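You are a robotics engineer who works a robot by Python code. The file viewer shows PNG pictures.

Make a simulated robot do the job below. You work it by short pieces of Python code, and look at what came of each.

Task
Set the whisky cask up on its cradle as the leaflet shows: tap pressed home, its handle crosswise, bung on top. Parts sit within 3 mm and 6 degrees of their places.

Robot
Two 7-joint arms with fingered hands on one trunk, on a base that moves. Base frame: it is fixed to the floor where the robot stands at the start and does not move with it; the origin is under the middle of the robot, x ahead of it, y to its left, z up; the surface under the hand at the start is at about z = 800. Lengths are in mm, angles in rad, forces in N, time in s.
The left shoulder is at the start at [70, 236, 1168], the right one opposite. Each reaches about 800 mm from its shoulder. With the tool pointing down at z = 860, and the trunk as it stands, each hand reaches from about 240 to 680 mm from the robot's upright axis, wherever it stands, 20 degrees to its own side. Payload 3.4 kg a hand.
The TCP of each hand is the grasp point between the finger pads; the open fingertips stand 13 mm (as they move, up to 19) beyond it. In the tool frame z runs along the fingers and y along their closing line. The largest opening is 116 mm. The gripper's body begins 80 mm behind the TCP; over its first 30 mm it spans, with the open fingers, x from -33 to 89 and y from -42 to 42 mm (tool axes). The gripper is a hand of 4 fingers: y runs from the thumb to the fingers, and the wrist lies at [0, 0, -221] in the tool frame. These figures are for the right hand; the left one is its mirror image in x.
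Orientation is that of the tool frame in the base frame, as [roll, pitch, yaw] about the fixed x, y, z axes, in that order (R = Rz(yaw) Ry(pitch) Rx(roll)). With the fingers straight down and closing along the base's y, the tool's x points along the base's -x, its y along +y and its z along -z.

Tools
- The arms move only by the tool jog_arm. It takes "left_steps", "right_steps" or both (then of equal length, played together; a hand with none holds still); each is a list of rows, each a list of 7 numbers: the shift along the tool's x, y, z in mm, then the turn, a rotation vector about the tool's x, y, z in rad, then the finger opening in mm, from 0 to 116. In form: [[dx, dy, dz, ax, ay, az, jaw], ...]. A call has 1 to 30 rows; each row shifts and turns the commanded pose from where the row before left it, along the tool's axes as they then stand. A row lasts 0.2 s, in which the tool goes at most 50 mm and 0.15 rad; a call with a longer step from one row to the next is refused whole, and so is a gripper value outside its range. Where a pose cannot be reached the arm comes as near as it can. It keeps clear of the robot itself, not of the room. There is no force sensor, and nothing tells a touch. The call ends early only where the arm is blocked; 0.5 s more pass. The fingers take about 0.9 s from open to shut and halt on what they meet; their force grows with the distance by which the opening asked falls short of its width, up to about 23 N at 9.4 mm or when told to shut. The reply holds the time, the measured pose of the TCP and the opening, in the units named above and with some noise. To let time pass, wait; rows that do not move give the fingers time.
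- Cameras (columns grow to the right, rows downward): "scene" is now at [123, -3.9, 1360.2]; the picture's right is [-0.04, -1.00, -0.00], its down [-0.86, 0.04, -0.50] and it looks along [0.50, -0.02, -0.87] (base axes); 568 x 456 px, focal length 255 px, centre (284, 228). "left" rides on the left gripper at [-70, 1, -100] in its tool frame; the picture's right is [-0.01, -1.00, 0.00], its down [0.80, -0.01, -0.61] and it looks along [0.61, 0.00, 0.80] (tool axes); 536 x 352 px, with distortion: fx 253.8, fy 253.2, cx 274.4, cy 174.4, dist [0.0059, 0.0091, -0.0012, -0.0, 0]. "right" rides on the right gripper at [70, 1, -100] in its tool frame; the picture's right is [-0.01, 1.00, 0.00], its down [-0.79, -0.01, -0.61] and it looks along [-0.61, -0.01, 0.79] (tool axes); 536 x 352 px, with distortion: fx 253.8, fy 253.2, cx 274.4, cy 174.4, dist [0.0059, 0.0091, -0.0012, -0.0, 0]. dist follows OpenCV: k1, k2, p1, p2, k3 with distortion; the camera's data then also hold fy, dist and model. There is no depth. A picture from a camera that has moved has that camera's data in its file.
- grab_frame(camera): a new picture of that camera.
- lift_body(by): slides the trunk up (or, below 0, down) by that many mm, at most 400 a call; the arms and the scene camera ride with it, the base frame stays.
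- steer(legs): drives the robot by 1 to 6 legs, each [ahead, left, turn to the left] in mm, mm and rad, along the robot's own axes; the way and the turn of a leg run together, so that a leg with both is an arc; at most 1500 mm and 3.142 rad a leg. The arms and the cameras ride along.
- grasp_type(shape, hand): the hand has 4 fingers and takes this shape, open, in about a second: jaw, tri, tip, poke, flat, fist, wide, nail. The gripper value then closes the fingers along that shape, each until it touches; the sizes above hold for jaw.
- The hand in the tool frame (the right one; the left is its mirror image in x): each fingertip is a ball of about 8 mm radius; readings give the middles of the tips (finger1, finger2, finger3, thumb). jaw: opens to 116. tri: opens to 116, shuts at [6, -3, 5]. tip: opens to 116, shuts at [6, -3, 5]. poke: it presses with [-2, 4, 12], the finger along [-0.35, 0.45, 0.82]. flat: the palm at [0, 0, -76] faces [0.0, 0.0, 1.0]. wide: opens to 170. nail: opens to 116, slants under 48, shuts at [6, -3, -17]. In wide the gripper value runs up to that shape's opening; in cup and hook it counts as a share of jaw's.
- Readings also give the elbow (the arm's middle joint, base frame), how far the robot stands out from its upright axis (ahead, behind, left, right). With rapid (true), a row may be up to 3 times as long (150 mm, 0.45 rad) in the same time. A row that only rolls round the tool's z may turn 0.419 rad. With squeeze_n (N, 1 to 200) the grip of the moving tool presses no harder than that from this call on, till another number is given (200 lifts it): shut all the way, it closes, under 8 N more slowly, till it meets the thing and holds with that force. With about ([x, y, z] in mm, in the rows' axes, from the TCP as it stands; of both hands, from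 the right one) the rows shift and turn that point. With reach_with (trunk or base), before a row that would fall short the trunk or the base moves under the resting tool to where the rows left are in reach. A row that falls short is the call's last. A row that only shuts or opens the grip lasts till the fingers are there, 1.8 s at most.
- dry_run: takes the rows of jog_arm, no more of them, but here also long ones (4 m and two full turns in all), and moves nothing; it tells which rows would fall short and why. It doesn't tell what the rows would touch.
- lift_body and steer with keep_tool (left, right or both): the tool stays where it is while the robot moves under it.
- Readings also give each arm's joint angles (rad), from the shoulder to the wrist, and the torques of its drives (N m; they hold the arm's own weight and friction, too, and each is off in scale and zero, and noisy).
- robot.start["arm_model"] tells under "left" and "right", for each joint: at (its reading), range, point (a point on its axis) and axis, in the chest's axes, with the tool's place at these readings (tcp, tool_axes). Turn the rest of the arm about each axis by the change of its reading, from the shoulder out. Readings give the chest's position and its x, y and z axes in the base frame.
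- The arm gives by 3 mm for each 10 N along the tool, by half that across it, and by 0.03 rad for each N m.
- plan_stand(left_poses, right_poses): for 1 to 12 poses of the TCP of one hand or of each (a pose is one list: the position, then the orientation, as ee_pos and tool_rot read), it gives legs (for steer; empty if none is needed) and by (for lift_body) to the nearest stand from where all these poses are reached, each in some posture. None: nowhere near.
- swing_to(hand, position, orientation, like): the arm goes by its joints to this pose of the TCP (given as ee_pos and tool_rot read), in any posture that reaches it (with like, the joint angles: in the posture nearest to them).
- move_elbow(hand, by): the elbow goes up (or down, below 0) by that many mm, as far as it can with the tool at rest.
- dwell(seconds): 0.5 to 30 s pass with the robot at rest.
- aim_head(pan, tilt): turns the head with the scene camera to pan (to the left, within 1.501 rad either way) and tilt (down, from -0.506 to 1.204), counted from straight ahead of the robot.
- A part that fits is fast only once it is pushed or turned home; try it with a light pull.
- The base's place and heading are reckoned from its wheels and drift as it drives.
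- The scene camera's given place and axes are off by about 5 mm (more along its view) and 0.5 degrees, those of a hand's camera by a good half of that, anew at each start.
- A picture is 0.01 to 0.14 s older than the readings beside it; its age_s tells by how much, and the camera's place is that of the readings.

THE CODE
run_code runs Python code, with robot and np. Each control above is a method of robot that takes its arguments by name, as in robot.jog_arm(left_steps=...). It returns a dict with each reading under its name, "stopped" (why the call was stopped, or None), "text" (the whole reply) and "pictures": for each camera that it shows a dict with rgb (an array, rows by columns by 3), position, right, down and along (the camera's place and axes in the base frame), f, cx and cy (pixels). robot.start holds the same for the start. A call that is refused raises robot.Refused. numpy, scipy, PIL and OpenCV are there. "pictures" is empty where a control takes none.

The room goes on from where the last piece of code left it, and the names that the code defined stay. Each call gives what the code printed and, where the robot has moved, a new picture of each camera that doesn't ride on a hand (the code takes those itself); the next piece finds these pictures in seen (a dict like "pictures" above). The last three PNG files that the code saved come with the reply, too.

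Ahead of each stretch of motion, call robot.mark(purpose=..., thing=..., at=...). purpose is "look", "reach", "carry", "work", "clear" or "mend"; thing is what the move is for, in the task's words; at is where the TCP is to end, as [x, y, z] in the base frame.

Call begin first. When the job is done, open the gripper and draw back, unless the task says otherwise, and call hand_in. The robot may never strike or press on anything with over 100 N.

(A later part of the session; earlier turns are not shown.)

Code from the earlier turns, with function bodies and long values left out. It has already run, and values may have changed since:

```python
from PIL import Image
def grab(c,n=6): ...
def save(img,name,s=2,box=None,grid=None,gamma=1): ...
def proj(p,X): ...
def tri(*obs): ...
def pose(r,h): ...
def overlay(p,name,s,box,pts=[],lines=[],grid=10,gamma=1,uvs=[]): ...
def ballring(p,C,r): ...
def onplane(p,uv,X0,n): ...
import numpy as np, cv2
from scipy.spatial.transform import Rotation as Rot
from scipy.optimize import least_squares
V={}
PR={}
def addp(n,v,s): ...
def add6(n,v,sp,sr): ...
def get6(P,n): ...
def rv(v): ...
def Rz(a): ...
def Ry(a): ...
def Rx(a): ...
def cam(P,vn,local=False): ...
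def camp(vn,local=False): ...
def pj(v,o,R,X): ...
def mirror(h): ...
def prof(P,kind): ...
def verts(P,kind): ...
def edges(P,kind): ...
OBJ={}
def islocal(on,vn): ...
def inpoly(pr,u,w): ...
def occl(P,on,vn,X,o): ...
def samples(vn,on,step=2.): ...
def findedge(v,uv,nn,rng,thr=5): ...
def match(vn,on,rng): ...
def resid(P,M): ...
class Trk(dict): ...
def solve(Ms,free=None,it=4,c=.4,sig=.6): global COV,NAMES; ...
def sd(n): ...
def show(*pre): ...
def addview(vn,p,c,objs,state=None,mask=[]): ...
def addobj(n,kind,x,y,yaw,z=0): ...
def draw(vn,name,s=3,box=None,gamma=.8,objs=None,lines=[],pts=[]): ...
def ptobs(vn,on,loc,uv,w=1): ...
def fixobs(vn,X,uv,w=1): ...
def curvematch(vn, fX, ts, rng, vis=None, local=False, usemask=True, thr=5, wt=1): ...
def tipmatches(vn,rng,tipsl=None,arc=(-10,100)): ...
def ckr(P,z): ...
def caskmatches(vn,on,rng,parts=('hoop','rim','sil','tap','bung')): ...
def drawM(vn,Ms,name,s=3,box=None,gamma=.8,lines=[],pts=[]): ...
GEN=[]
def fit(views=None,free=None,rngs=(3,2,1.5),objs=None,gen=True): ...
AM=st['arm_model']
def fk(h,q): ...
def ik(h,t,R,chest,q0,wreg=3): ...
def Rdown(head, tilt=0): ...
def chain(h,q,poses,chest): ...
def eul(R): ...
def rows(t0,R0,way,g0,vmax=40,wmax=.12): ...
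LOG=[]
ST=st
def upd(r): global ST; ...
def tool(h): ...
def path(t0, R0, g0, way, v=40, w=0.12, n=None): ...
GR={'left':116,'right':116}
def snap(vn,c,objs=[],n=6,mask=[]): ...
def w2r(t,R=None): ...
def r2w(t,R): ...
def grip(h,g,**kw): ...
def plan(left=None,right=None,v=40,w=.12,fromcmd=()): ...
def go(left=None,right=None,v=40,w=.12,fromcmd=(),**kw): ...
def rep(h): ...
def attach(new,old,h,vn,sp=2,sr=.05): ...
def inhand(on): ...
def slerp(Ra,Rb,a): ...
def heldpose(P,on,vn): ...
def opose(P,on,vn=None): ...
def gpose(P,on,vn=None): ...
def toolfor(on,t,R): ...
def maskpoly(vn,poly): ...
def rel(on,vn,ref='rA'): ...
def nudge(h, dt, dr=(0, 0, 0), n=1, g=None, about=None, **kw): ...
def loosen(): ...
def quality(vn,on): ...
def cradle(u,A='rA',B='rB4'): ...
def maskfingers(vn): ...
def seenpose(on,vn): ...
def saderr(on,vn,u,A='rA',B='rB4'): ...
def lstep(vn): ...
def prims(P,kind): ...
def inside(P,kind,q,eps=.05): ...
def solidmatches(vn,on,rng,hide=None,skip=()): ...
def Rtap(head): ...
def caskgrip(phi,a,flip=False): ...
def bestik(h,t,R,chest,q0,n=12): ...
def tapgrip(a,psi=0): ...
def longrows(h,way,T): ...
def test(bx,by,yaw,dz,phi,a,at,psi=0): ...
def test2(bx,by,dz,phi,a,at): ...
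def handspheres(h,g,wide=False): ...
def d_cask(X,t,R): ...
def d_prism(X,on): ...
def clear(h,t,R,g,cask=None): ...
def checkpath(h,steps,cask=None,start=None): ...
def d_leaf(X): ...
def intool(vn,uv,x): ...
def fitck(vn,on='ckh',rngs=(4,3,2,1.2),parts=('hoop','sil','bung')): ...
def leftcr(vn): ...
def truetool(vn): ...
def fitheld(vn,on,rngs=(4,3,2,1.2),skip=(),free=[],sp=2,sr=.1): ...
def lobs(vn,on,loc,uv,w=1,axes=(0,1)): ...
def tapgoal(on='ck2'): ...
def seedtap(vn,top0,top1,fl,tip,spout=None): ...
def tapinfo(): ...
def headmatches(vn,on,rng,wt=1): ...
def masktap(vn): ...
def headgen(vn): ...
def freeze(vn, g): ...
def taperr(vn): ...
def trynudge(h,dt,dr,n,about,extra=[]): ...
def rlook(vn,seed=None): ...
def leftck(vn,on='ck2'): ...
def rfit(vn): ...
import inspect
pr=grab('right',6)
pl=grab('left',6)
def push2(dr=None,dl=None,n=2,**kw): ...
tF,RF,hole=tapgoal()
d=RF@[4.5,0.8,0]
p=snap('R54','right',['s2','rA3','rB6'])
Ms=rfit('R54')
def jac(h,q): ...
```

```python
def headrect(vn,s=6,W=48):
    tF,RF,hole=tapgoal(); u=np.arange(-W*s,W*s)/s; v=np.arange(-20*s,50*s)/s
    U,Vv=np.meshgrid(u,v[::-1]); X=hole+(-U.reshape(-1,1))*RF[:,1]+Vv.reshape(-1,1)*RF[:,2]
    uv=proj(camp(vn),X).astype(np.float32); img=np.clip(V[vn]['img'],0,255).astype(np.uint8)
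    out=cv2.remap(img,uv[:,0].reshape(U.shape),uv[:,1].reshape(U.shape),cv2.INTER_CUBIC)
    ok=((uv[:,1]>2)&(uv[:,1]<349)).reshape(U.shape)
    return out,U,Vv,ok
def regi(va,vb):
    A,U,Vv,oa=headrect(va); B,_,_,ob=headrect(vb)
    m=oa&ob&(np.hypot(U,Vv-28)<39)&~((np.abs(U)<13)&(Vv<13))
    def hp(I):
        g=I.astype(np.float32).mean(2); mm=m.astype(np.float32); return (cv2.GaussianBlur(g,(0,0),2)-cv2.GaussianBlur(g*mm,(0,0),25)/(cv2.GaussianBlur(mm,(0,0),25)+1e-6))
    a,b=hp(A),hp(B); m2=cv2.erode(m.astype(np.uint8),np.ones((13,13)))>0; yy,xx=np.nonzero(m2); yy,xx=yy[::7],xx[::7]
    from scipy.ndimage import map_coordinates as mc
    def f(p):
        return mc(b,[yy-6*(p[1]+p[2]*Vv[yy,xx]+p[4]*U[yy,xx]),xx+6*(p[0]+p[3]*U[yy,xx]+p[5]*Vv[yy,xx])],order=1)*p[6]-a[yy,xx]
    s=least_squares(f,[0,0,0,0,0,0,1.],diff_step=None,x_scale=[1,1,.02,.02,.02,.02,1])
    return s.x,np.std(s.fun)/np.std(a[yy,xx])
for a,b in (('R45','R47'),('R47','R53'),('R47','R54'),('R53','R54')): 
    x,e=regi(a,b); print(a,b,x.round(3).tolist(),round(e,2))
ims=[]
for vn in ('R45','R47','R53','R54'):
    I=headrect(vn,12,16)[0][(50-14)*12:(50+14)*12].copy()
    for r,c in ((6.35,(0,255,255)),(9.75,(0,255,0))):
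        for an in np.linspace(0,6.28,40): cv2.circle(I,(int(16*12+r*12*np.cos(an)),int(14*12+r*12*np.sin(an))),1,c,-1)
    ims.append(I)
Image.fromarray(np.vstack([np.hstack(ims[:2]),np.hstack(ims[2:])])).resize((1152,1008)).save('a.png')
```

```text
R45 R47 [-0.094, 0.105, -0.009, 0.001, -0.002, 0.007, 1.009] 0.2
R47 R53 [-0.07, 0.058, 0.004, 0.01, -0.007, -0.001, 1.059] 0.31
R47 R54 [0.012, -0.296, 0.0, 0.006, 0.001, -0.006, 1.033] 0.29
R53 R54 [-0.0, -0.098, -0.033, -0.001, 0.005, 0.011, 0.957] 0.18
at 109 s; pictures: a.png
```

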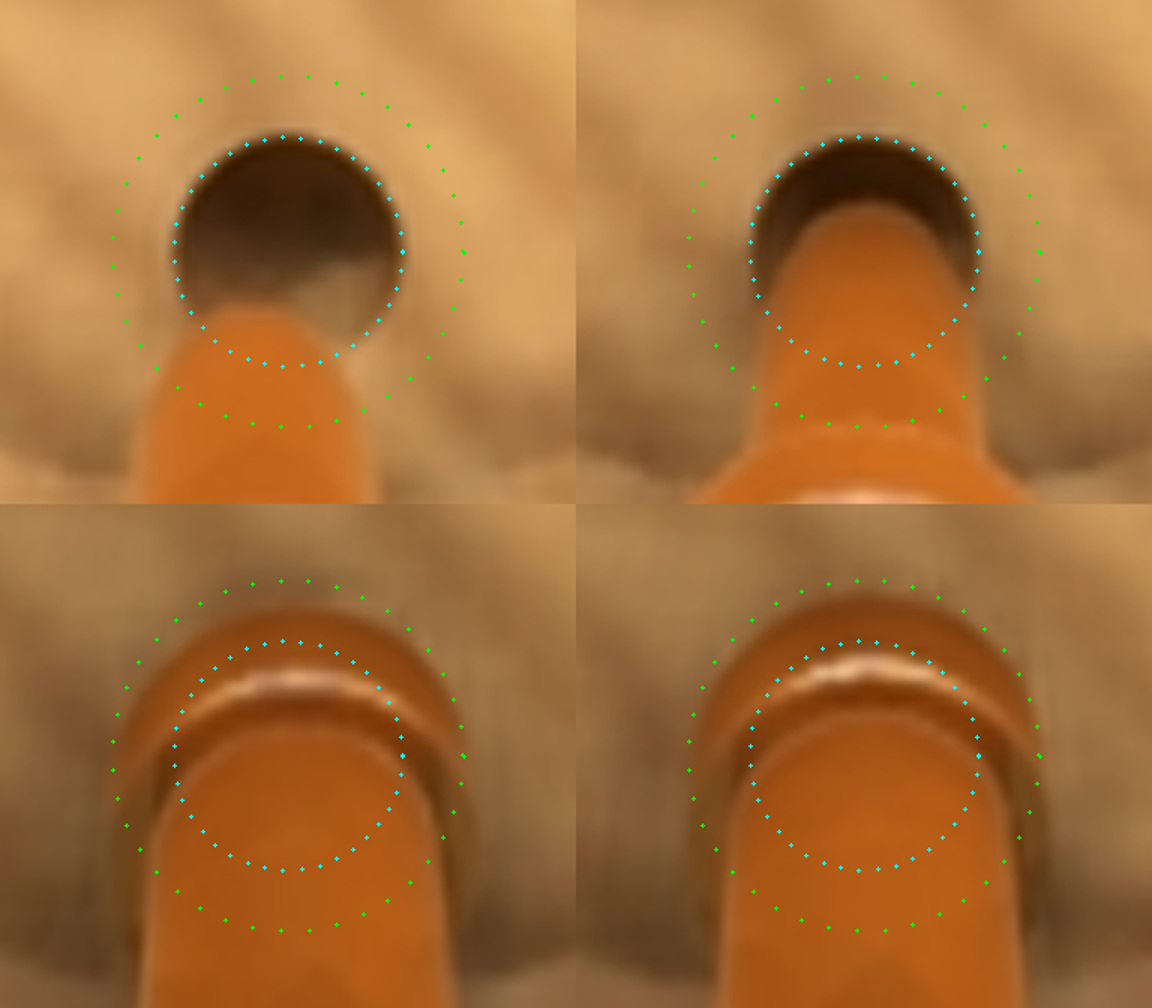

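```python
tF,RF,hole=tapgoal()
d=RF@[4.0,0.3,0.5]
robot.mark(purpose='work',thing='tap',at=[float(x) for x in tool('right')[0]+d])
push2(d,RF@[-2.0,0,0],n=2)
print(ST['right_fingertips'])
def force(h,tau0):
    J=jac(h,ST[h+'_joint angles']); dt=np.array(ST[h+'_joint torques'])-tau0; W=np.array([1,1,1,1,4,4,4.])
    A=np.r_[J.T*W[:,None],np.c_[np.zeros((3,3)),np.eye(3)*1.5]]; return np.linalg.lstsq(A,np.r_[dt*W,0,0,0],rcond=None)[0].round(2)
TR0=np.array([9.9,1.3,5.0,-.3,-.47,.72,-.08]); TL0=np.array([12.1,-.2,3.87,2.3,.23,.03,-.02])
print(force('right',TR0),force('left',TL0))
p=snap('R55','right',['s2','rA3','rB6']); save(p,'r.png',6,(200,30,340,200),grid=10,gamma=.8)
```

```text
right moved [1.47 1.   0.37] [-0.01  0.38  0.02]
  right at [309.64 -16.99 858.07] w 11.8 q [1.672, 0.021, -2.313, 2.002, -2.655, 1.576, 0.845] tau [15.58, 3.8, 6.12, -5.44, -1.93, 2.28, -0.15] t 109.7
left moved [-0.63 -0.56  1.21] [-0.02 -0.27  0.02]
  left at [408.71 -18.44 909.21] w 110.3 q [1.148, 0.454, -1.237, 1.47, -1.785, 1.04, -0.67] tau [7.37, -2.41, 0.16, 4.94, 2.15, 2.25, 0.15] t 109.7
[[18.8, 12.5, 2.9], [-18.8, 5.9, 3.7], [-19.8, -3.6, 4.6], [17.4, -12.0, 1.9]]
[12.52  0.59  4.81 -0.14  0.15 -0.15] [-13.37   1.31  -2.35   0.02   0.15   0.1 ]
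at 110 s; pictures: scene, r.png
```

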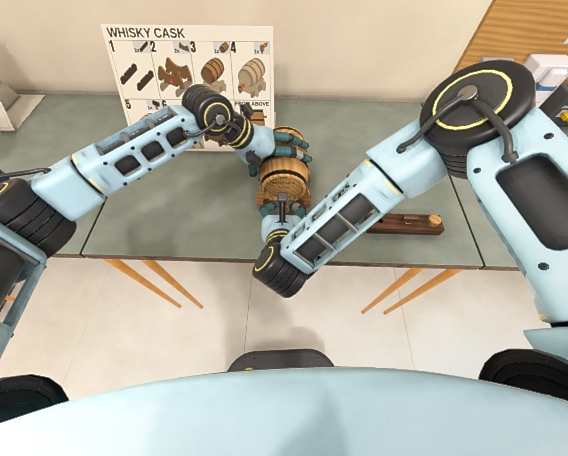

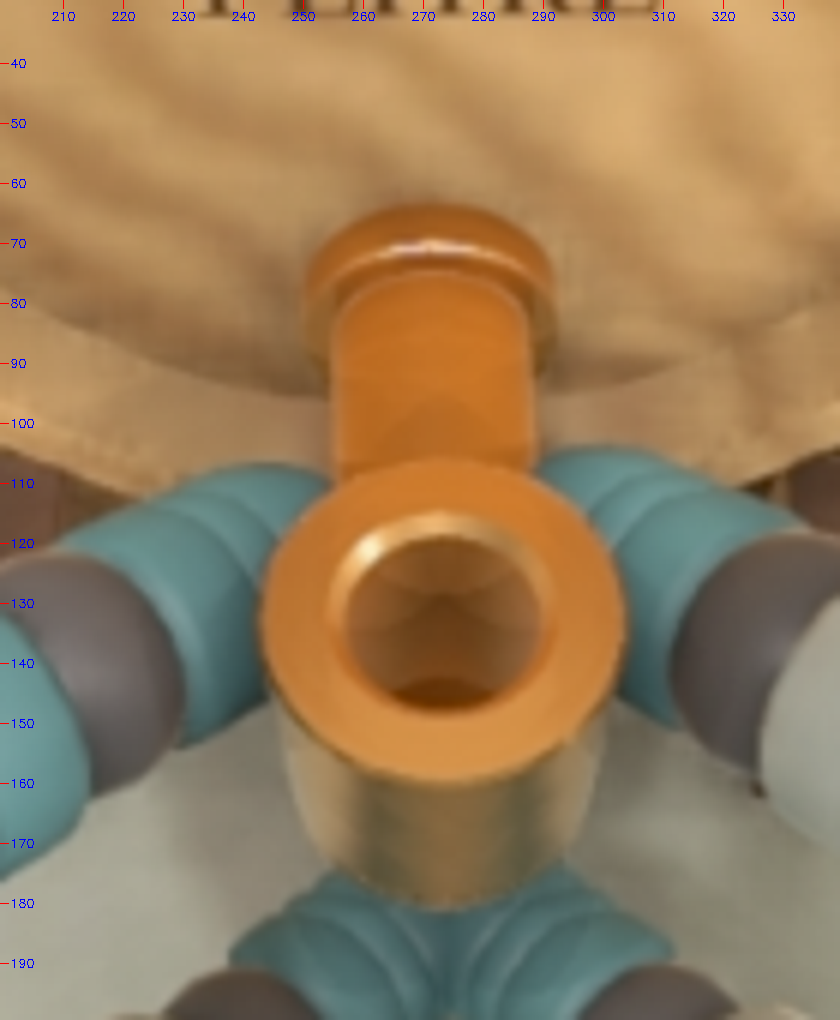

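```python
def rfit2(vn):
    Ms=rlook(vn); GEN.append((vn,'ck2',GEN[-1][2])) if False else None
    return Ms
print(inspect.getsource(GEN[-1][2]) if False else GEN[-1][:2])
Ms=rfit('R55'); e=taperr('R55')
for a,b in (('R47','R54'),('R47','R55'),('R54','R55')): 
    x,e_=regi(a,b); print(a,b,x.round(3).tolist(),round(e_,2))
def flangeedge(vn):
    I,U,Vv,ok=headrect(vn,12,16); g=I[:,:,2].astype(float)/(I[:,:,0]+1.); col=g[:,np.abs(U[0]-.3)<1.5].mean(1); v=Vv[:,0]; m=(v>6.5)&(v<12)
    dcol=np.gradient(cv2.GaussianBlur(col[:,None],(1,0),0,sigmaY=3)[:,0]); i=np.argmin(np.where(m,dcol,9)); return v[i]
for vn in ('R53','R54','R55'): print(vn,flangeedge(vn),flangeedge(vn)-regi('R47',vn)[0][1])
ims=[]
for vn in ('R54','R55'):
    I=headrect(vn,12,16)[0][(50-14)*12:(50+14)*12].copy()
    for r,c in ((6.35,(0,255,255)),(9.75,(0,255,0))):
        for an in np.linspace(0,6.28,40): cv2.circle(I,(int(16*12+r*12*np.cos(an)),int(14*12+r*12*np.sin(an))),1,c,-1)
    ims.append(I)
Image.fromarray(np.hstack(ims)).resize((1152,504)).save('a.png')
pl2=grab('left',6); Image.fromarray(np.vstack([np.clip(pl['rgb'],0,255).astype(np.uint8),np.clip(pl2['rgb'],0,255).astype(np.uint8)])).resize((804,1056)).save('l.png')
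```

```text
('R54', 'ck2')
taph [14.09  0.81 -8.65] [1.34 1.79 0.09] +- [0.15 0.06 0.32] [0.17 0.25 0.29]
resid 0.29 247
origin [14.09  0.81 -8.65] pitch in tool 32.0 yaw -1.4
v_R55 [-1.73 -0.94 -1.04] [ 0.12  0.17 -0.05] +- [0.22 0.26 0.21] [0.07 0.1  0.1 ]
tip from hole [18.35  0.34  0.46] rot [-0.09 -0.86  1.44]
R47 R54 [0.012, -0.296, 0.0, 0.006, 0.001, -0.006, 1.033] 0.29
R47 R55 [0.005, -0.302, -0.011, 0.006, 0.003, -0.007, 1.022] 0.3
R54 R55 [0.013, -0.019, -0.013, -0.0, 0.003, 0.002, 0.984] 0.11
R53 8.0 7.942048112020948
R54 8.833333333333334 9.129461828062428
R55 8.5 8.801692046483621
at 110 s; pictures: a.png, l.png
```

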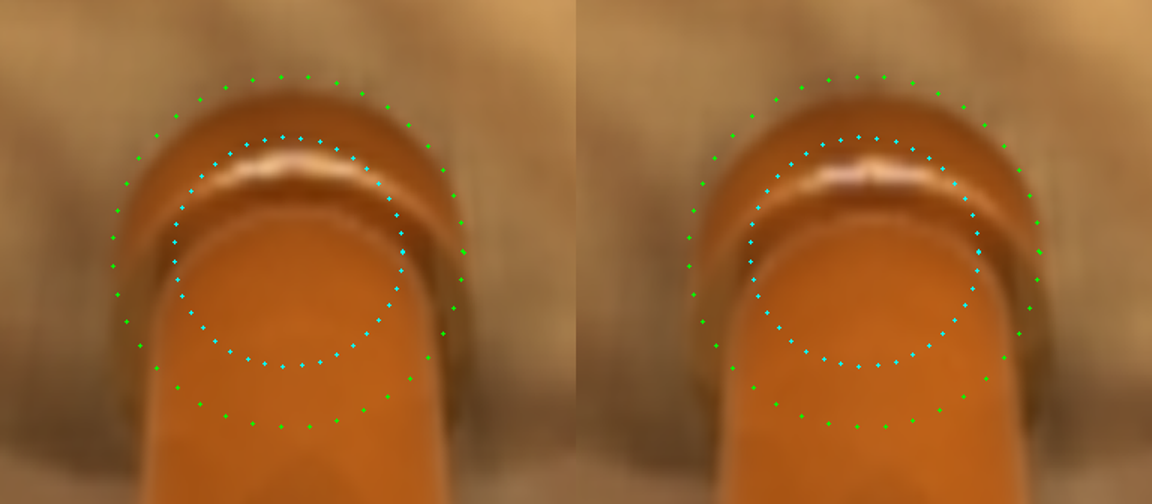

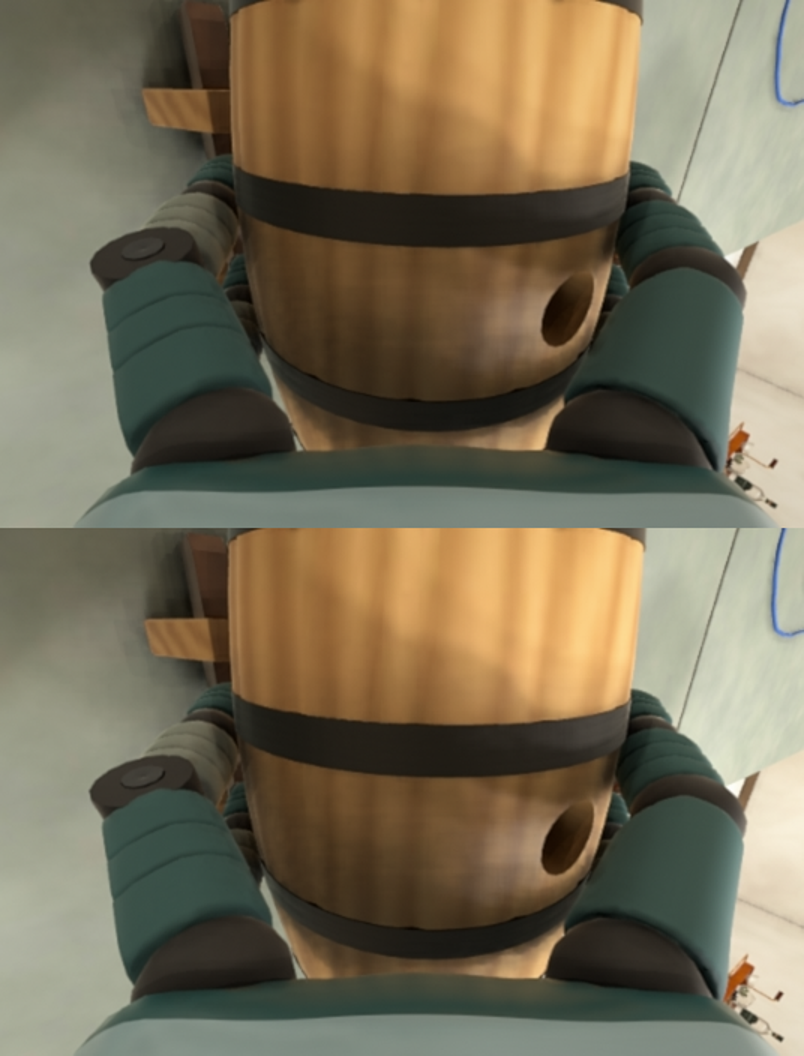

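```python
tF,RF,hole=tapgoal()
d=RF@[-11.5,0,-0.3]
robot.mark(purpose='work',thing='tap',at=[float(x) for x in tool('right')[0]+RF@[-3,0,0]])
push2(d,RF@[4.0,0,0],n=3)
print(ST['right_fingertips'])
print(force('right',TR0),force('left',TL0))
p=snap('R56','right',['s2','rA3','rB6']); save(p,'r.png',6,(200,30,340,200),grid=10,gamma=.8)
```

```text
right moved [-3.83  0.14 -0.4 ] [ 0.02 -0.45 -0.01]
  right at [305.81 -16.85 857.67] w 11.7 q [1.667, 0.016, -2.311, 2.009, -2.656, 1.595, 0.853] tau [6.83, -0.75, 4.74, 2.45, 0.2, -0.59, -0.09] t 111.0
left moved [ 0.49  1.16 -1.82] [ 0.07  0.69 -0.17]
  left at [409.2  -17.28 907.4 ] w 110.3 q [1.15, 0.449, -1.236, 1.463, -1.773, 1.047, -0.675] tau [12.71, 0.84, 4.29, 0.5, -0.5, -0.4, 0.08] t 111.0
[[18.8, 12.5, 2.9], [-18.8, 5.9, 3.7], [-19.8, -3.6, 4.6], [17.4, -12.0, 1.9]]
[-6.    1.67 -3.7   0.02  0.03  0.06] [ 5.19 -0.48 -1.41  0.04  0.11  0.05]
at 111 s; pictures: scene, r.png
```

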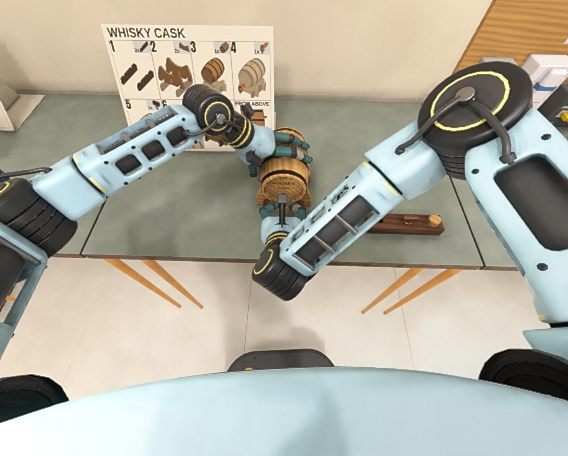

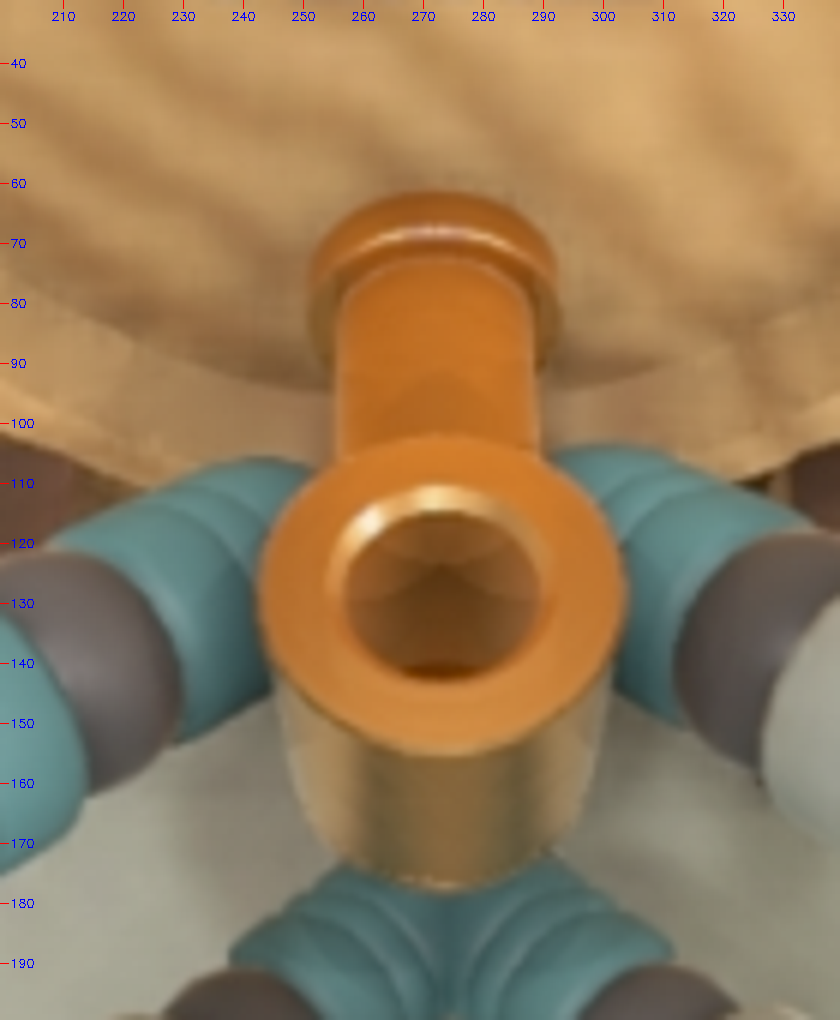

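```python
Ms=rfit('R56'); e=taperr('R56')
for a,b in (('R47','R56'),('R54','R56')): 
    x,e_=regi(a,b); print(a,b,x.round(3).tolist(),round(e_,2))
for vn in ('R53','R54','R55','R56'): print(vn,flangeedge(vn),flangeedge(vn)-regi('R47',vn)[0][1], V[vn]['o'].round())
ims=[]
for vn in ('R54','R56'):
    I=headrect(vn,12,16)[0][(50-14)*12:(50+14)*12].copy()
    for r,c in ((6.35,(0,255,255)),(9.75,(0,255,0))):
        for an in np.linspace(0,6.28,40): cv2.circle(I,(int(16*12+r*12*np.cos(an)),int(14*12+r*12*np.sin(an))),1,c,-1)
    ims.append(I)
Image.fromarray(np.hstack(ims)).resize((1152,504)).save('a.png')
save(V['R40']['img'],'b.png',2,gamma=.8); save(V['R37']['img'],'c.png',2,gamma=.8)
print([ (vn,V[vn]['o'].round(),V[vn]['R'][:,2].round(2)) for vn in ('R37','R38','R39','R40','R41') if vn in V])
```

```text
taph [14.07  1.02 -7.84] [2.44 3.25 2.23] +- [0.18 0.07 0.38] [0.26 0.35 0.36]
resid 0.45 175
origin [14.07  1.02 -7.84] pitch in tool 33.5 yaw -1.2
v_R56 [-0.41  0.33  0.75] [-0.1   0.09  0.06] +- [0.21 0.29 0.21] [0.08 0.1  0.1 ]
tip from hole [16.41  1.03  3.42] rot [ 2.02 -3.    1.42]
R47 R56 [-0.402, -0.34, 0.009, 0.015, -0.001, -0.013, 0.989] 0.3
R54 R56 [-0.316, -0.163, 0.024, 0.005, 0.002, -0.016, 0.959] 0.14
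R53 8.0 7.942048112020948 [254. -14. 970.]
R54 8.833333333333334 9.129461828062428 [257. -14. 969.]
R55 8.5 8.801692046483621 [260. -13. 969.]
R56 8.833333333333334 9.173670665275637 [255. -13. 968.]
[('R37', array([ 432., -268.,  963.]), array([-0.92,  0.08, -0.39])), ('R40', array([ 396., -266.,  940.]), array([-0.92,  0.07, -0.38])), ('R41', array([ 388., -262.,  923.]), array([-0.92,  0.07, -0.38]))]
at 111 s; pictures: a.png, b.png, c.png
```

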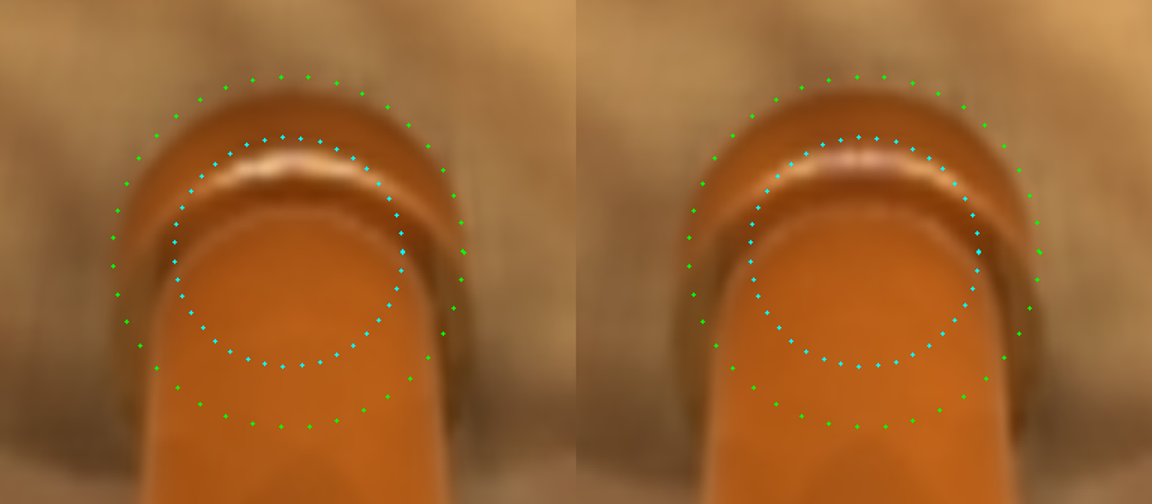

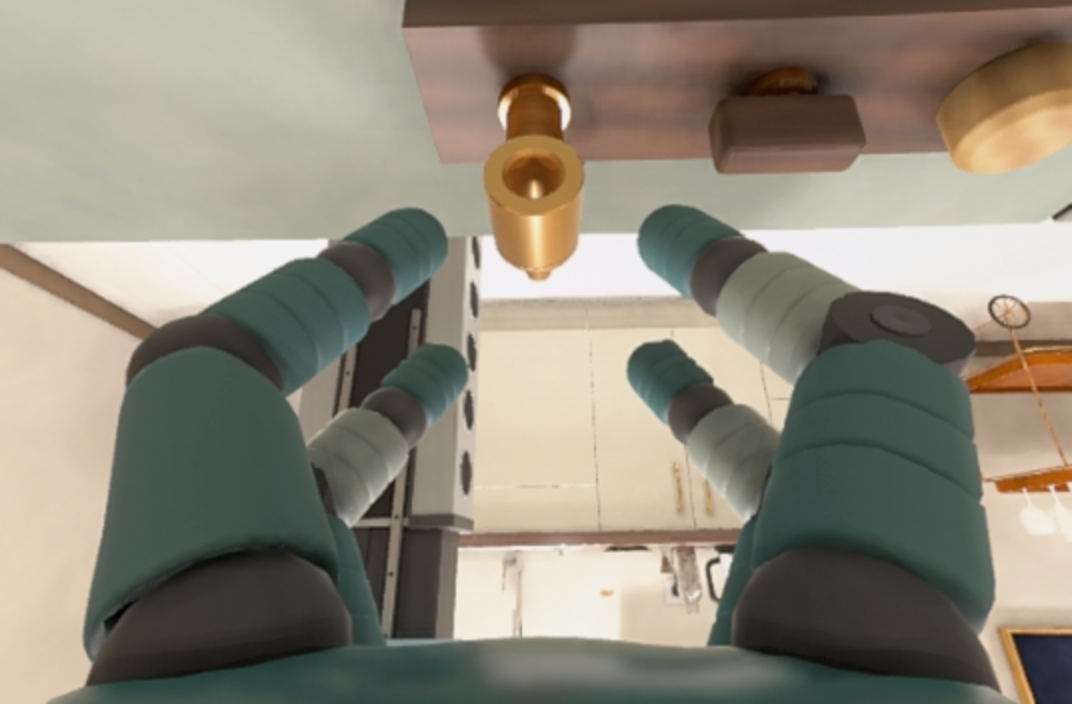

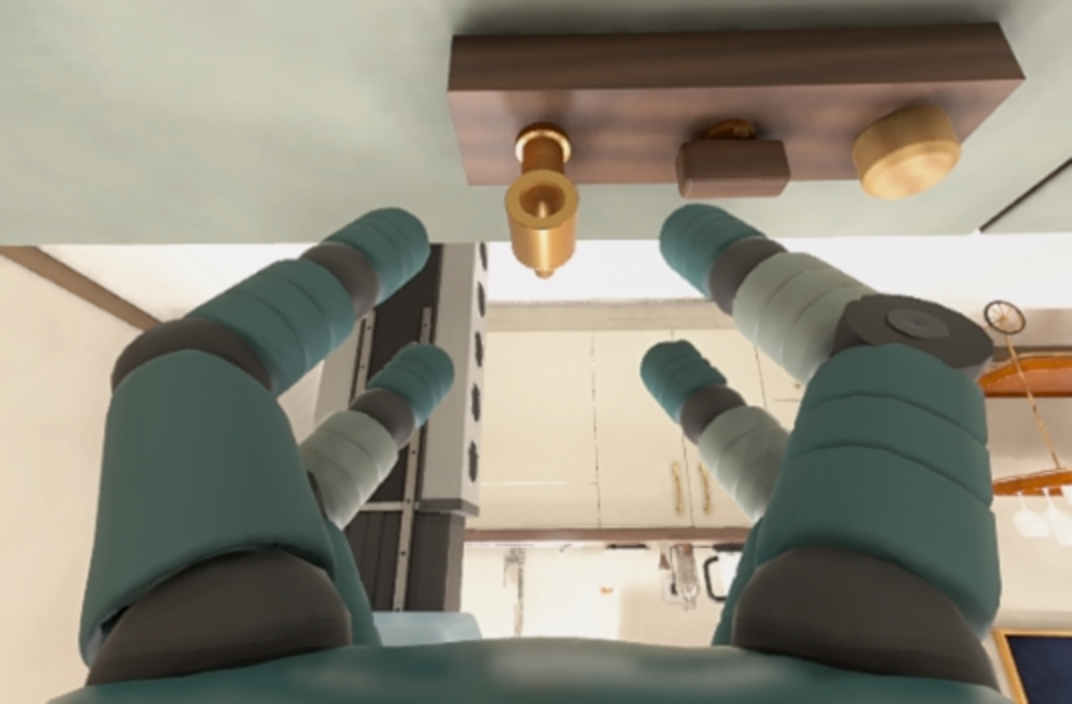

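```python
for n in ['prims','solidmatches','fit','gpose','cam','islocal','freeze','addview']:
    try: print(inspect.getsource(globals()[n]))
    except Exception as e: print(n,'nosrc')
print(prims(PR,'handle') if 'handle' in str(OBJ['hd']) else OBJ['hd'], OBJ['hd'],OBJ['bg'],OBJ['tap'])
print([(k,V[k]['cam'],V[k]['o'].round().tolist(),V[k]['R'][:,2].round(1).tolist()) for k in V if V[k]['R'][0,2]>.55 and V[k]['cam']!='scene'])
save(robot.start['pictures']['scene'],'a.png',6,(140,60,370,260))
```

```text
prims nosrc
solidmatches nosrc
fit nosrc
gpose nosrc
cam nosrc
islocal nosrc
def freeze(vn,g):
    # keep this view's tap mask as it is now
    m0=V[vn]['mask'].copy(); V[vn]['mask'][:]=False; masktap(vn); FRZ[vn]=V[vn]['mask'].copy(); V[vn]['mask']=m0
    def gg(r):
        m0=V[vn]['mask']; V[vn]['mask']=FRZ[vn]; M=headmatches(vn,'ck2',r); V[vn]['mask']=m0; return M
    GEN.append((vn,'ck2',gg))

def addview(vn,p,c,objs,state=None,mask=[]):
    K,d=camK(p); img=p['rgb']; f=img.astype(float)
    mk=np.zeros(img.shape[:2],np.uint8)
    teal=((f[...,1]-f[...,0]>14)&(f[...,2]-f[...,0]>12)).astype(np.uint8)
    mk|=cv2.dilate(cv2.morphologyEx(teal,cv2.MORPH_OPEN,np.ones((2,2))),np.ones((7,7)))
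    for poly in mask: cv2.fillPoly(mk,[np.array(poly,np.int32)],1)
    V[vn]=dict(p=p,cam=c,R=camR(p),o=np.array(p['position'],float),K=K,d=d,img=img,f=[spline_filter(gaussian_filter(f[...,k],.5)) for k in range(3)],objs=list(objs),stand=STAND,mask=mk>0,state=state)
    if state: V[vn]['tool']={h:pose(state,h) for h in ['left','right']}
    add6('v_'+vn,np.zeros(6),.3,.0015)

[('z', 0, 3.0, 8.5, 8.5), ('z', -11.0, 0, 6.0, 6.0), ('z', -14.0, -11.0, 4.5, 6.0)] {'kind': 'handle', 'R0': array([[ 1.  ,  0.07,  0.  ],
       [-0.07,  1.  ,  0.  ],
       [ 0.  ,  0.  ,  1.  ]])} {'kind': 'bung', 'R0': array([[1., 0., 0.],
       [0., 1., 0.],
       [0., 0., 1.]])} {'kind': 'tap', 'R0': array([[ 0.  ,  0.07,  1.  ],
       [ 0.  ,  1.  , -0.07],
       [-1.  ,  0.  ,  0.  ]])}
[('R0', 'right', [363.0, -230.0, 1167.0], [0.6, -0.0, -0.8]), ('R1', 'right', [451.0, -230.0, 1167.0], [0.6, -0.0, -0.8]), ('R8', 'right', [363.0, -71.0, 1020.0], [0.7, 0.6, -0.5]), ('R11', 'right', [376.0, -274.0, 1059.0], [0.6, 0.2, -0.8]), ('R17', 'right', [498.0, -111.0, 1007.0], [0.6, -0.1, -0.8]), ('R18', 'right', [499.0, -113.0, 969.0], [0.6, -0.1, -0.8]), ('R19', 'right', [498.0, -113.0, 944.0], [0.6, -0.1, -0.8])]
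at 111 s; pictures: a.png
```

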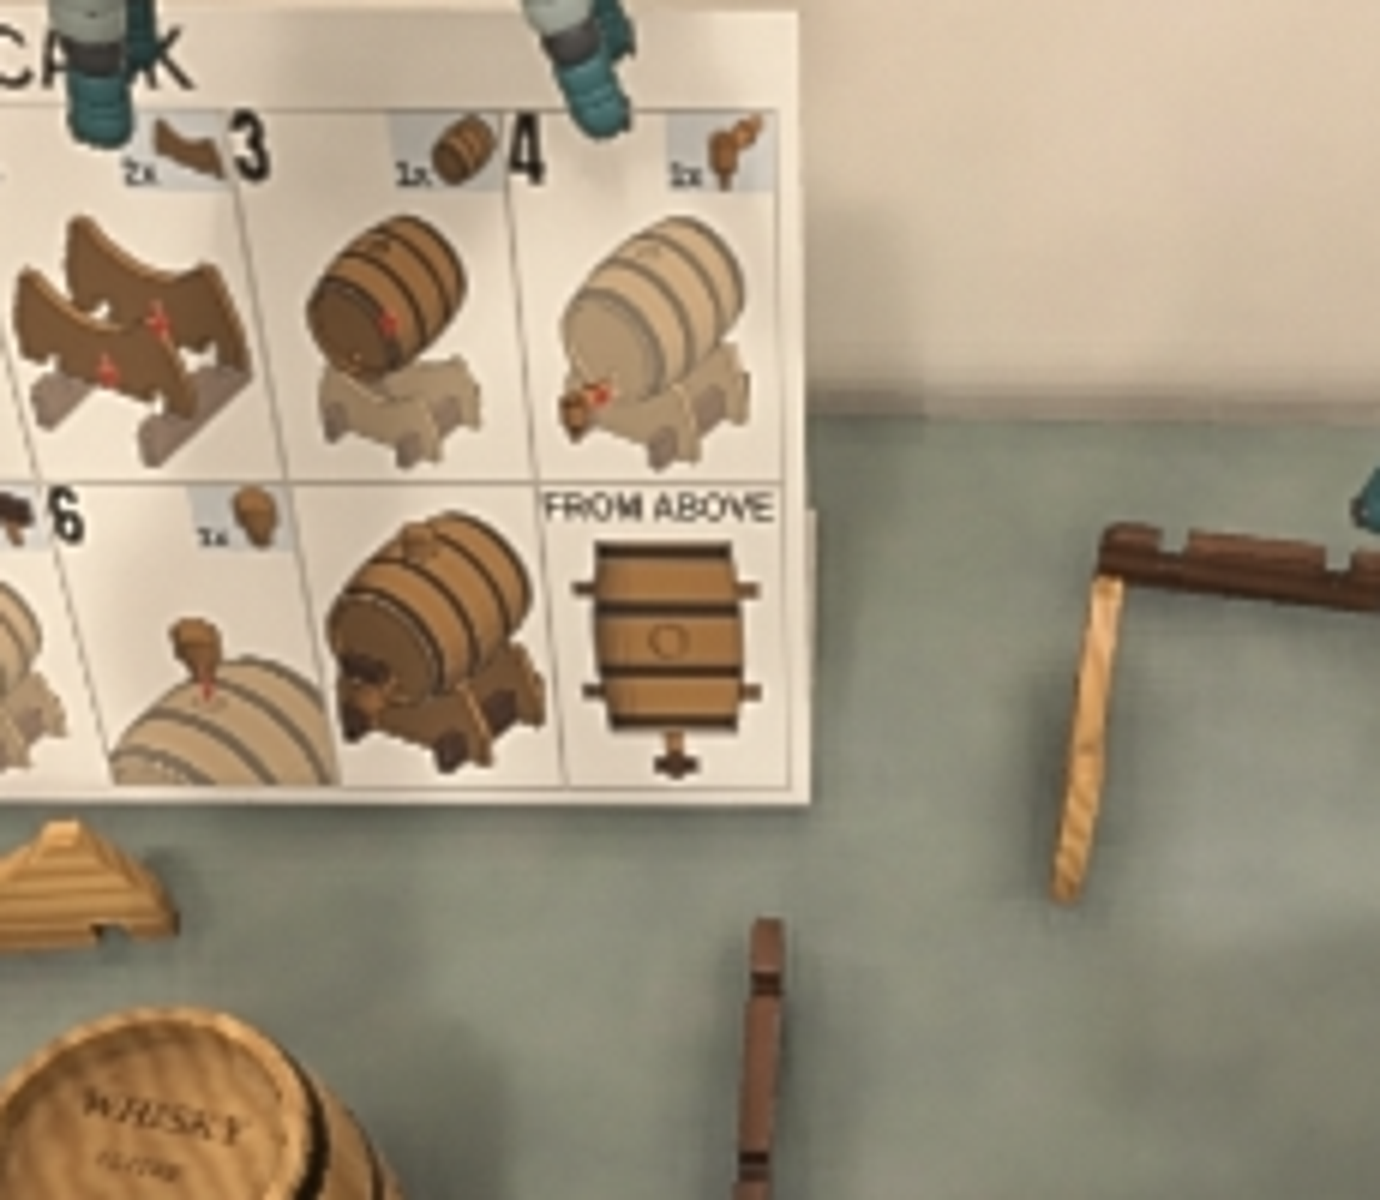

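```python
save(robot.start['pictures']['scene'],'a.png',10,(100,130,210,200))
def boxof(vn,X,w=60,h=45):
    u=proj(camp(vn),X)[0]; return (int(u[0]-w),int(u[1]-h),int(u[0]+w),int(u[1]+h))
for vn,nm in (('R37','b.png'),('R40','c.png')):
    Ms=solidmatches(vn,'hd',3)+solidmatches(vn,'bg',3); drawM(vn,Ms,nm,6,boxof(vn,[279,-352,835],95,50))
print(prims(PR,'bung'))
print([(g[0],g[1]) for g in GEN if g[1] in('hd','bg')])
```

```text
[('z', 0, 12.0, 14.0, 14.5), ('z', 12.0, 14.0, 14.5, 12.5), ('z', -10.0, 0, 9.0, 9.0), ('z', -14.0, -10.0, 7.0, 9.0)]
[('R37', 'hd'), ('R37', 'bg'), ('R40', 'hd'), ('R40', 'bg')]
at 111 s; pictures: a.png, b.png, c.png
```

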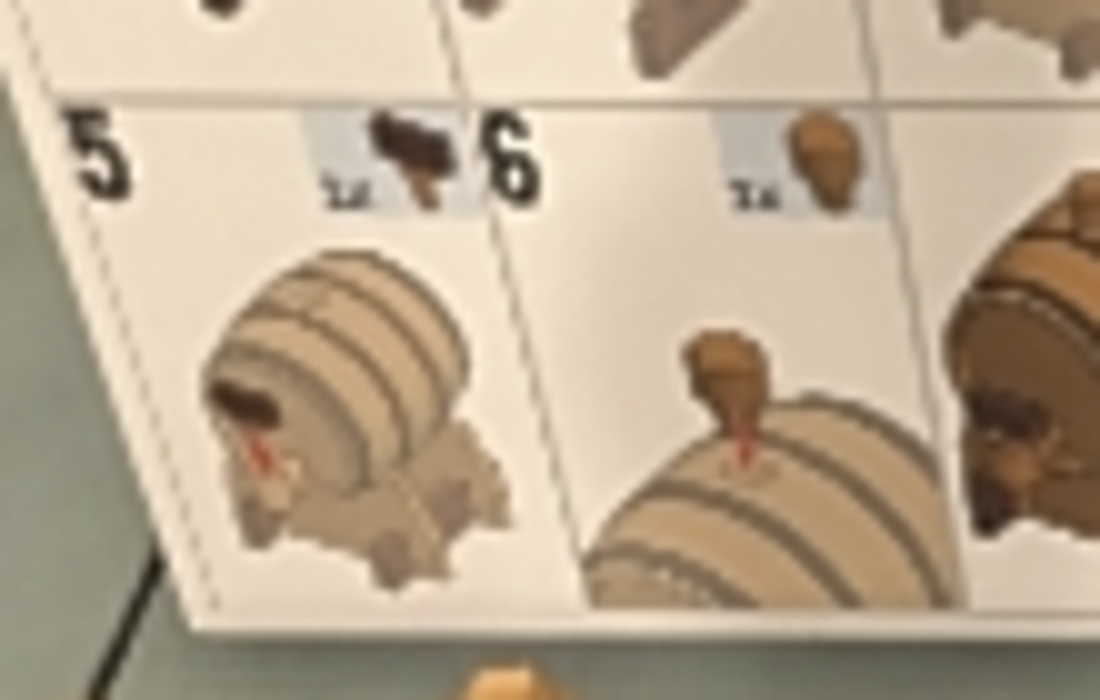

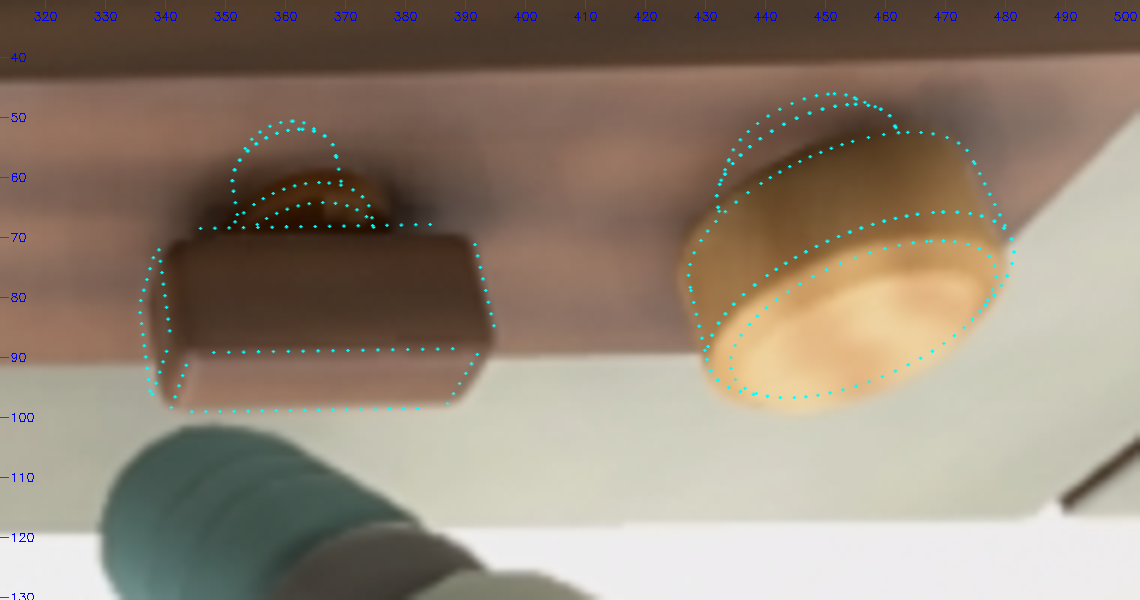

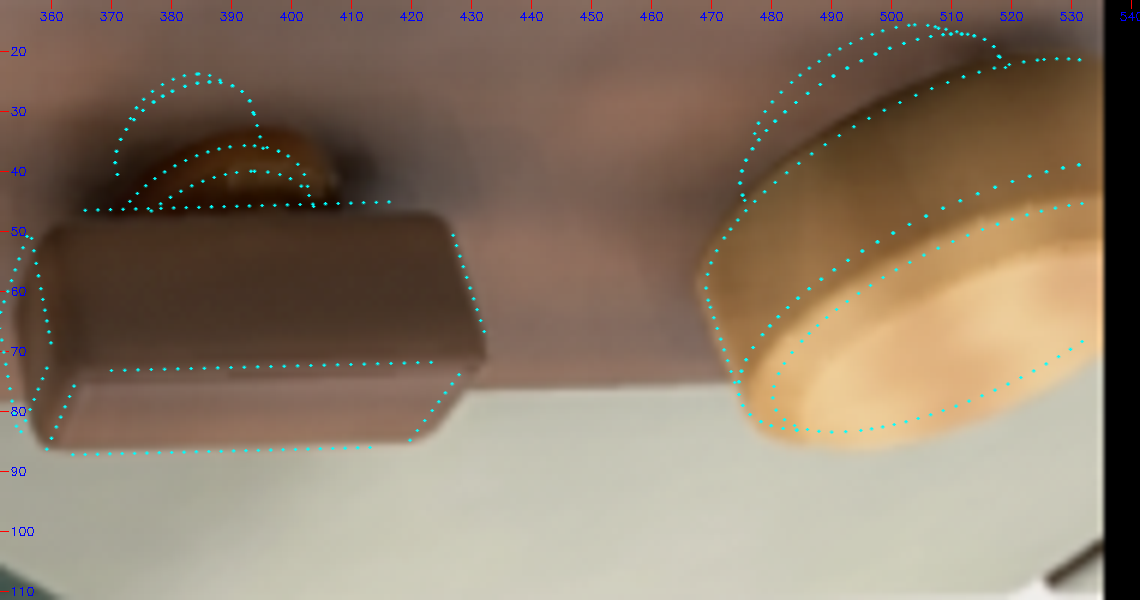

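```python
t0,R0=tool('right'); chest=np.array(ST['chest'][:3] if 'chest' in ST else [0,0,0]) if False else None
print([k for k in ST.keys()])
def pose_ar(a,roll,psi=-3.7):
    return tapgrip(a,psi)@Rz(np.radians(roll))
tH,RH=w2r(np.array([281.3-19,-321.3+1.3,888]),Rdown(176))
print(tH,np.degrees(Rot.from_matrix(pose_ar(90,180,-4.3)@RH.T).as_rotvec()))
ckp=gpose(PR,'ck2')
for sg in (1,-1):
    way=[(t0+[-38,2,3],R0,34),(np.array([245,-70,890]),pose_ar(50,sg*45),38),(np.array([250,-200,915]),pose_ar(75,sg*115),44),(tH,RH,48)]
    a=plan(right=way,v=45,w=.14); print(sg,len(a['right_steps']))
    try:
        r=robot.dry_run(**a); print(r['text'][:600])
    except Exception as e: print(e)
    print(checkpath('right',a['right_steps']))
```

```text
['stopped', 'text', 't', 'left_ee_pos', 'left_tool_rot', 'left_grip_width', 'left_shape', 'left_fingertips', 'left_joint angles', 'left_joint torques', 'left_elbow', 'right_ee_pos', 'right_tool_rot', 'right_grip_width', 'right_shape', 'right_fingertips', 'right_joint angles', 'right_joint torques', 'right_elbow', "left joints allow a turn about the tool's z of", "right joints allow a turn about the tool's z of", 'trunk travel left (down, up)', 'robot x, y, heading', 'stands out', 'chest position', 'chest axes', 'head pan, tilt', 'pictures']
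[ 266.31 -319.01  887.91] [-0.03 -0.    0.01]
1 26
every row is in reach
right fingertips at the last pose, as now bent (base frame): [[245.0, -306.0, 887.0], [282.0, -315.0, 886.0], [281.0, -325.0, 886.0], [244.0, -330.0, 888.0]]
{'table': (32, 0), 'leaf': (247, 0), 'cradle': (40, 0)}
-1 26
right hand would fall short: row 21, 22, 23, 24, 25, 26 (row 21: joint 7 at its end (1 is at the shoulder); short by 4.0 mm and 0.035 rad; another posture of the arm reaches the last pose; with reach_with the robot looks for a place from which the rows are in reach)
right fingertips at the last pose, as now bent (base frame): [[244.0, -306.0, 887.0], [282.0, -315.0, 886.0], [281.0, -325.0, 886.0], [243.0, -330.0, 888.0]]
{'table': (32, 0), 'leaf': (247, 0), 'cradle': (40, 0)}
at 111 s; pictures: scene
```

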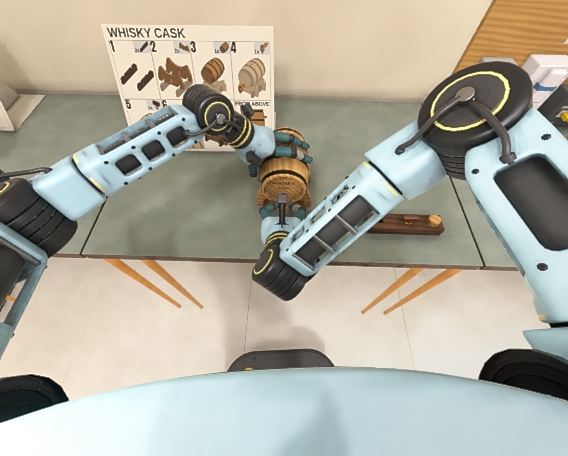

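```python
tapT,RF,hole=tapgoal()
def d_seg(X,a,b):
    a,b=np.array(a,float),np.array(b,float); s=np.clip((X-a)@(b-a)/((b-a)@(b-a)),0,1); return np.linalg.norm(X-a-s[:,None]*(b-a),axis=1)
def d_box(X,lo,hi): return np.linalg.norm(np.maximum(0,np.maximum(np.array(lo)-X,X-np.array(hi))),axis=1)
def clear2(h,t,R,g):
    t,R=r2w(t,R); S=handspheres(h,g); X=S[:,:3]@R.T+t; r=S[:,3]; tc,Rc=gpose(PR,'ck2'); L=(X-tc)@Rc; rad=np.hypot(L[:,0],L[:,1]); z=np.abs(L[:,2])
    dr=rad-(57.9-9.3*(np.minimum(z,75)/75)**2); dz=z-75.2; dc=np.where((dr>0)&(dz>0),np.hypot(dr,dz),np.maximum(dr,dz))
    return dict(cask=(dc-r).min(),tap=(d_seg(X,tapT+[0,0,6],tapT-[0,0,22])-11.2-r).min(),holder=(d_box(X,[250,-408,799],[313,-222,824.6])-r).min(),bung=(d_seg(X,[276.6,-383.5,820],[276.6,-383.5,826])-14.5-r).min())
def check2(h,steps,start=None):
    t,R=start or tool(h); best={}
    for i,r in enumerate(steps):
        for _ in range(2):
            t=t+R@np.array(r[:3])/2; R=R@rv(np.array(r[3:6])/2)
            for k,v in clear2(h,t,R,r[6]).items():
                if k not in best or v<best[k][0]: best[k]=(round(float(v),1),i)
    return best
robot.mark(purpose='clear',thing='tap',at=[float(x) for x in tool('right')[0]+[-40,2,3]])
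tl,Rl=tool('left')
upd(robot.jog_arm(right_steps=[[0,0,0,0,0,0,36]],left_steps=[[*map(float,Rl.T@RF@[-1.,0,0]),0,0,0,0]])); GR['right']=36
rep('right'); rep('left'); print(ST['right_fingertips'])
p=snap('R57','right',['s2','rA3','rB6']); save(p,'r.png',3,(130,0,410,230),grid=10,gamma=.8)
t0,R0=tool('right')
way=[(t0+[-36,2,3],R0,36),(np.array([243,-70,890]),pose_ar(50,45),40),(np.array([248,-200,915]),pose_ar(75,115),44),(tH,RH,48)]
a=plan(right=way,v=45,w=.14); print(check2('right',a['right_steps'])); print(np.round(a['right_steps'][:4],2))
```

```text
right at [302.77 -16.65 857.95] w 37.4 q [1.663, 0.01, -2.313, 2.014, -2.658, 1.606, 0.859] tau [9.0, 0.17, 4.84, -0.04, -0.41, 0.6, -0.06] t 111.9
  left at [409.64 -17.25 907.23] w 110.3 q [1.15, 0.449, -1.236, 1.461, -1.773, 1.049, -0.672] tau [11.34, -0.37, 3.57, 2.04, 0.2, 0.3, -0.11] t 111.9
[[18.2, 26.4, 3.8], [-19.3, 20.8, 3.7], [-18.8, -21.5, 5.5], [19.3, -28.5, 4.0]]
{'cask': (23.9, 0), 'tap': (7.1, 0), 'holder': (46.6, 25), 'bung': (38.6, 25)}
[[-12.78   0.22 -25.82   0.     0.     0.    36.  ]
 [ -3.1    1.92 -13.44  -0.01  -0.04   0.09  36.11]
 [  1.15   5.85  -7.62  -0.02  -0.05   0.13  36.57]
 [  3.44   8.53  -6.11  -0.02  -0.05   0.13  37.26]]
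at 112 s; pictures: scene, r.png
```

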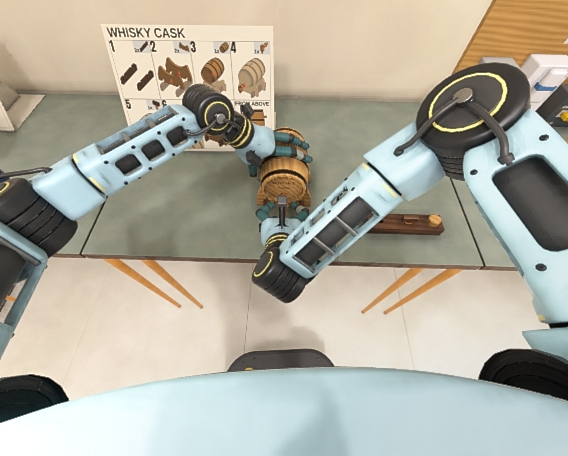

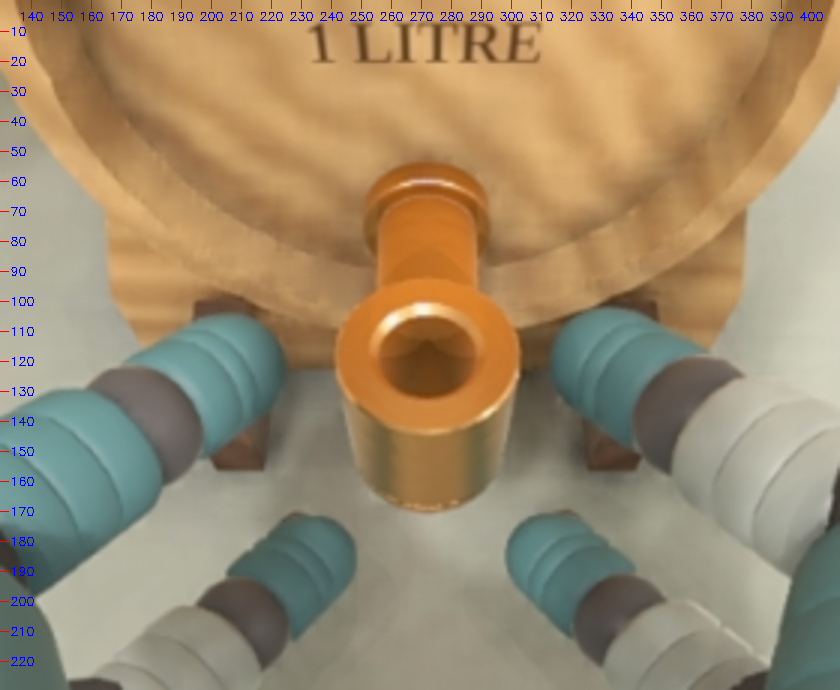

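```python
robot.mark(purpose='reach',thing='handle',at=[float(x) for x in tH])
way=[(t0+[-18,1,1],R0,36),(t0+[-38,2,4],R0,36),(np.array([243,-70,890]),pose_ar(50,45),40),(np.array([248,-200,915]),pose_ar(75,115),44),(tH,RH,48)]
r=go(right=way,v=45,w=.14)
p=snap('R58','right',[]); save(p,'r.png',2,gamma=.8)
ps=snap('S58','scene',[])
print(ST['right_fingertips'],ST['chest position'])
```

```text
right 26 rows, err [ 0.1  -0.65  0.68] [-0.09  0.02  0.09]
  right at [ 266.41 -319.66  888.59] w 47.5 q [1.415, 1.307, -1.583, 2.005, -1.679, 1.438, 2.353] tau [7.36, 1.01, 6.42, 0.18, 0.04, -0.05, -0.07] t 118.7
[[19.4, 31.4, 3.9], [-18.9, 30.8, 4.0], [-19.1, -32.1, 4.2], [18.2, -32.0, 3.6]] [-149.3, 1.2, 1170.5]
at 119 s; pictures: scene, r.png
```

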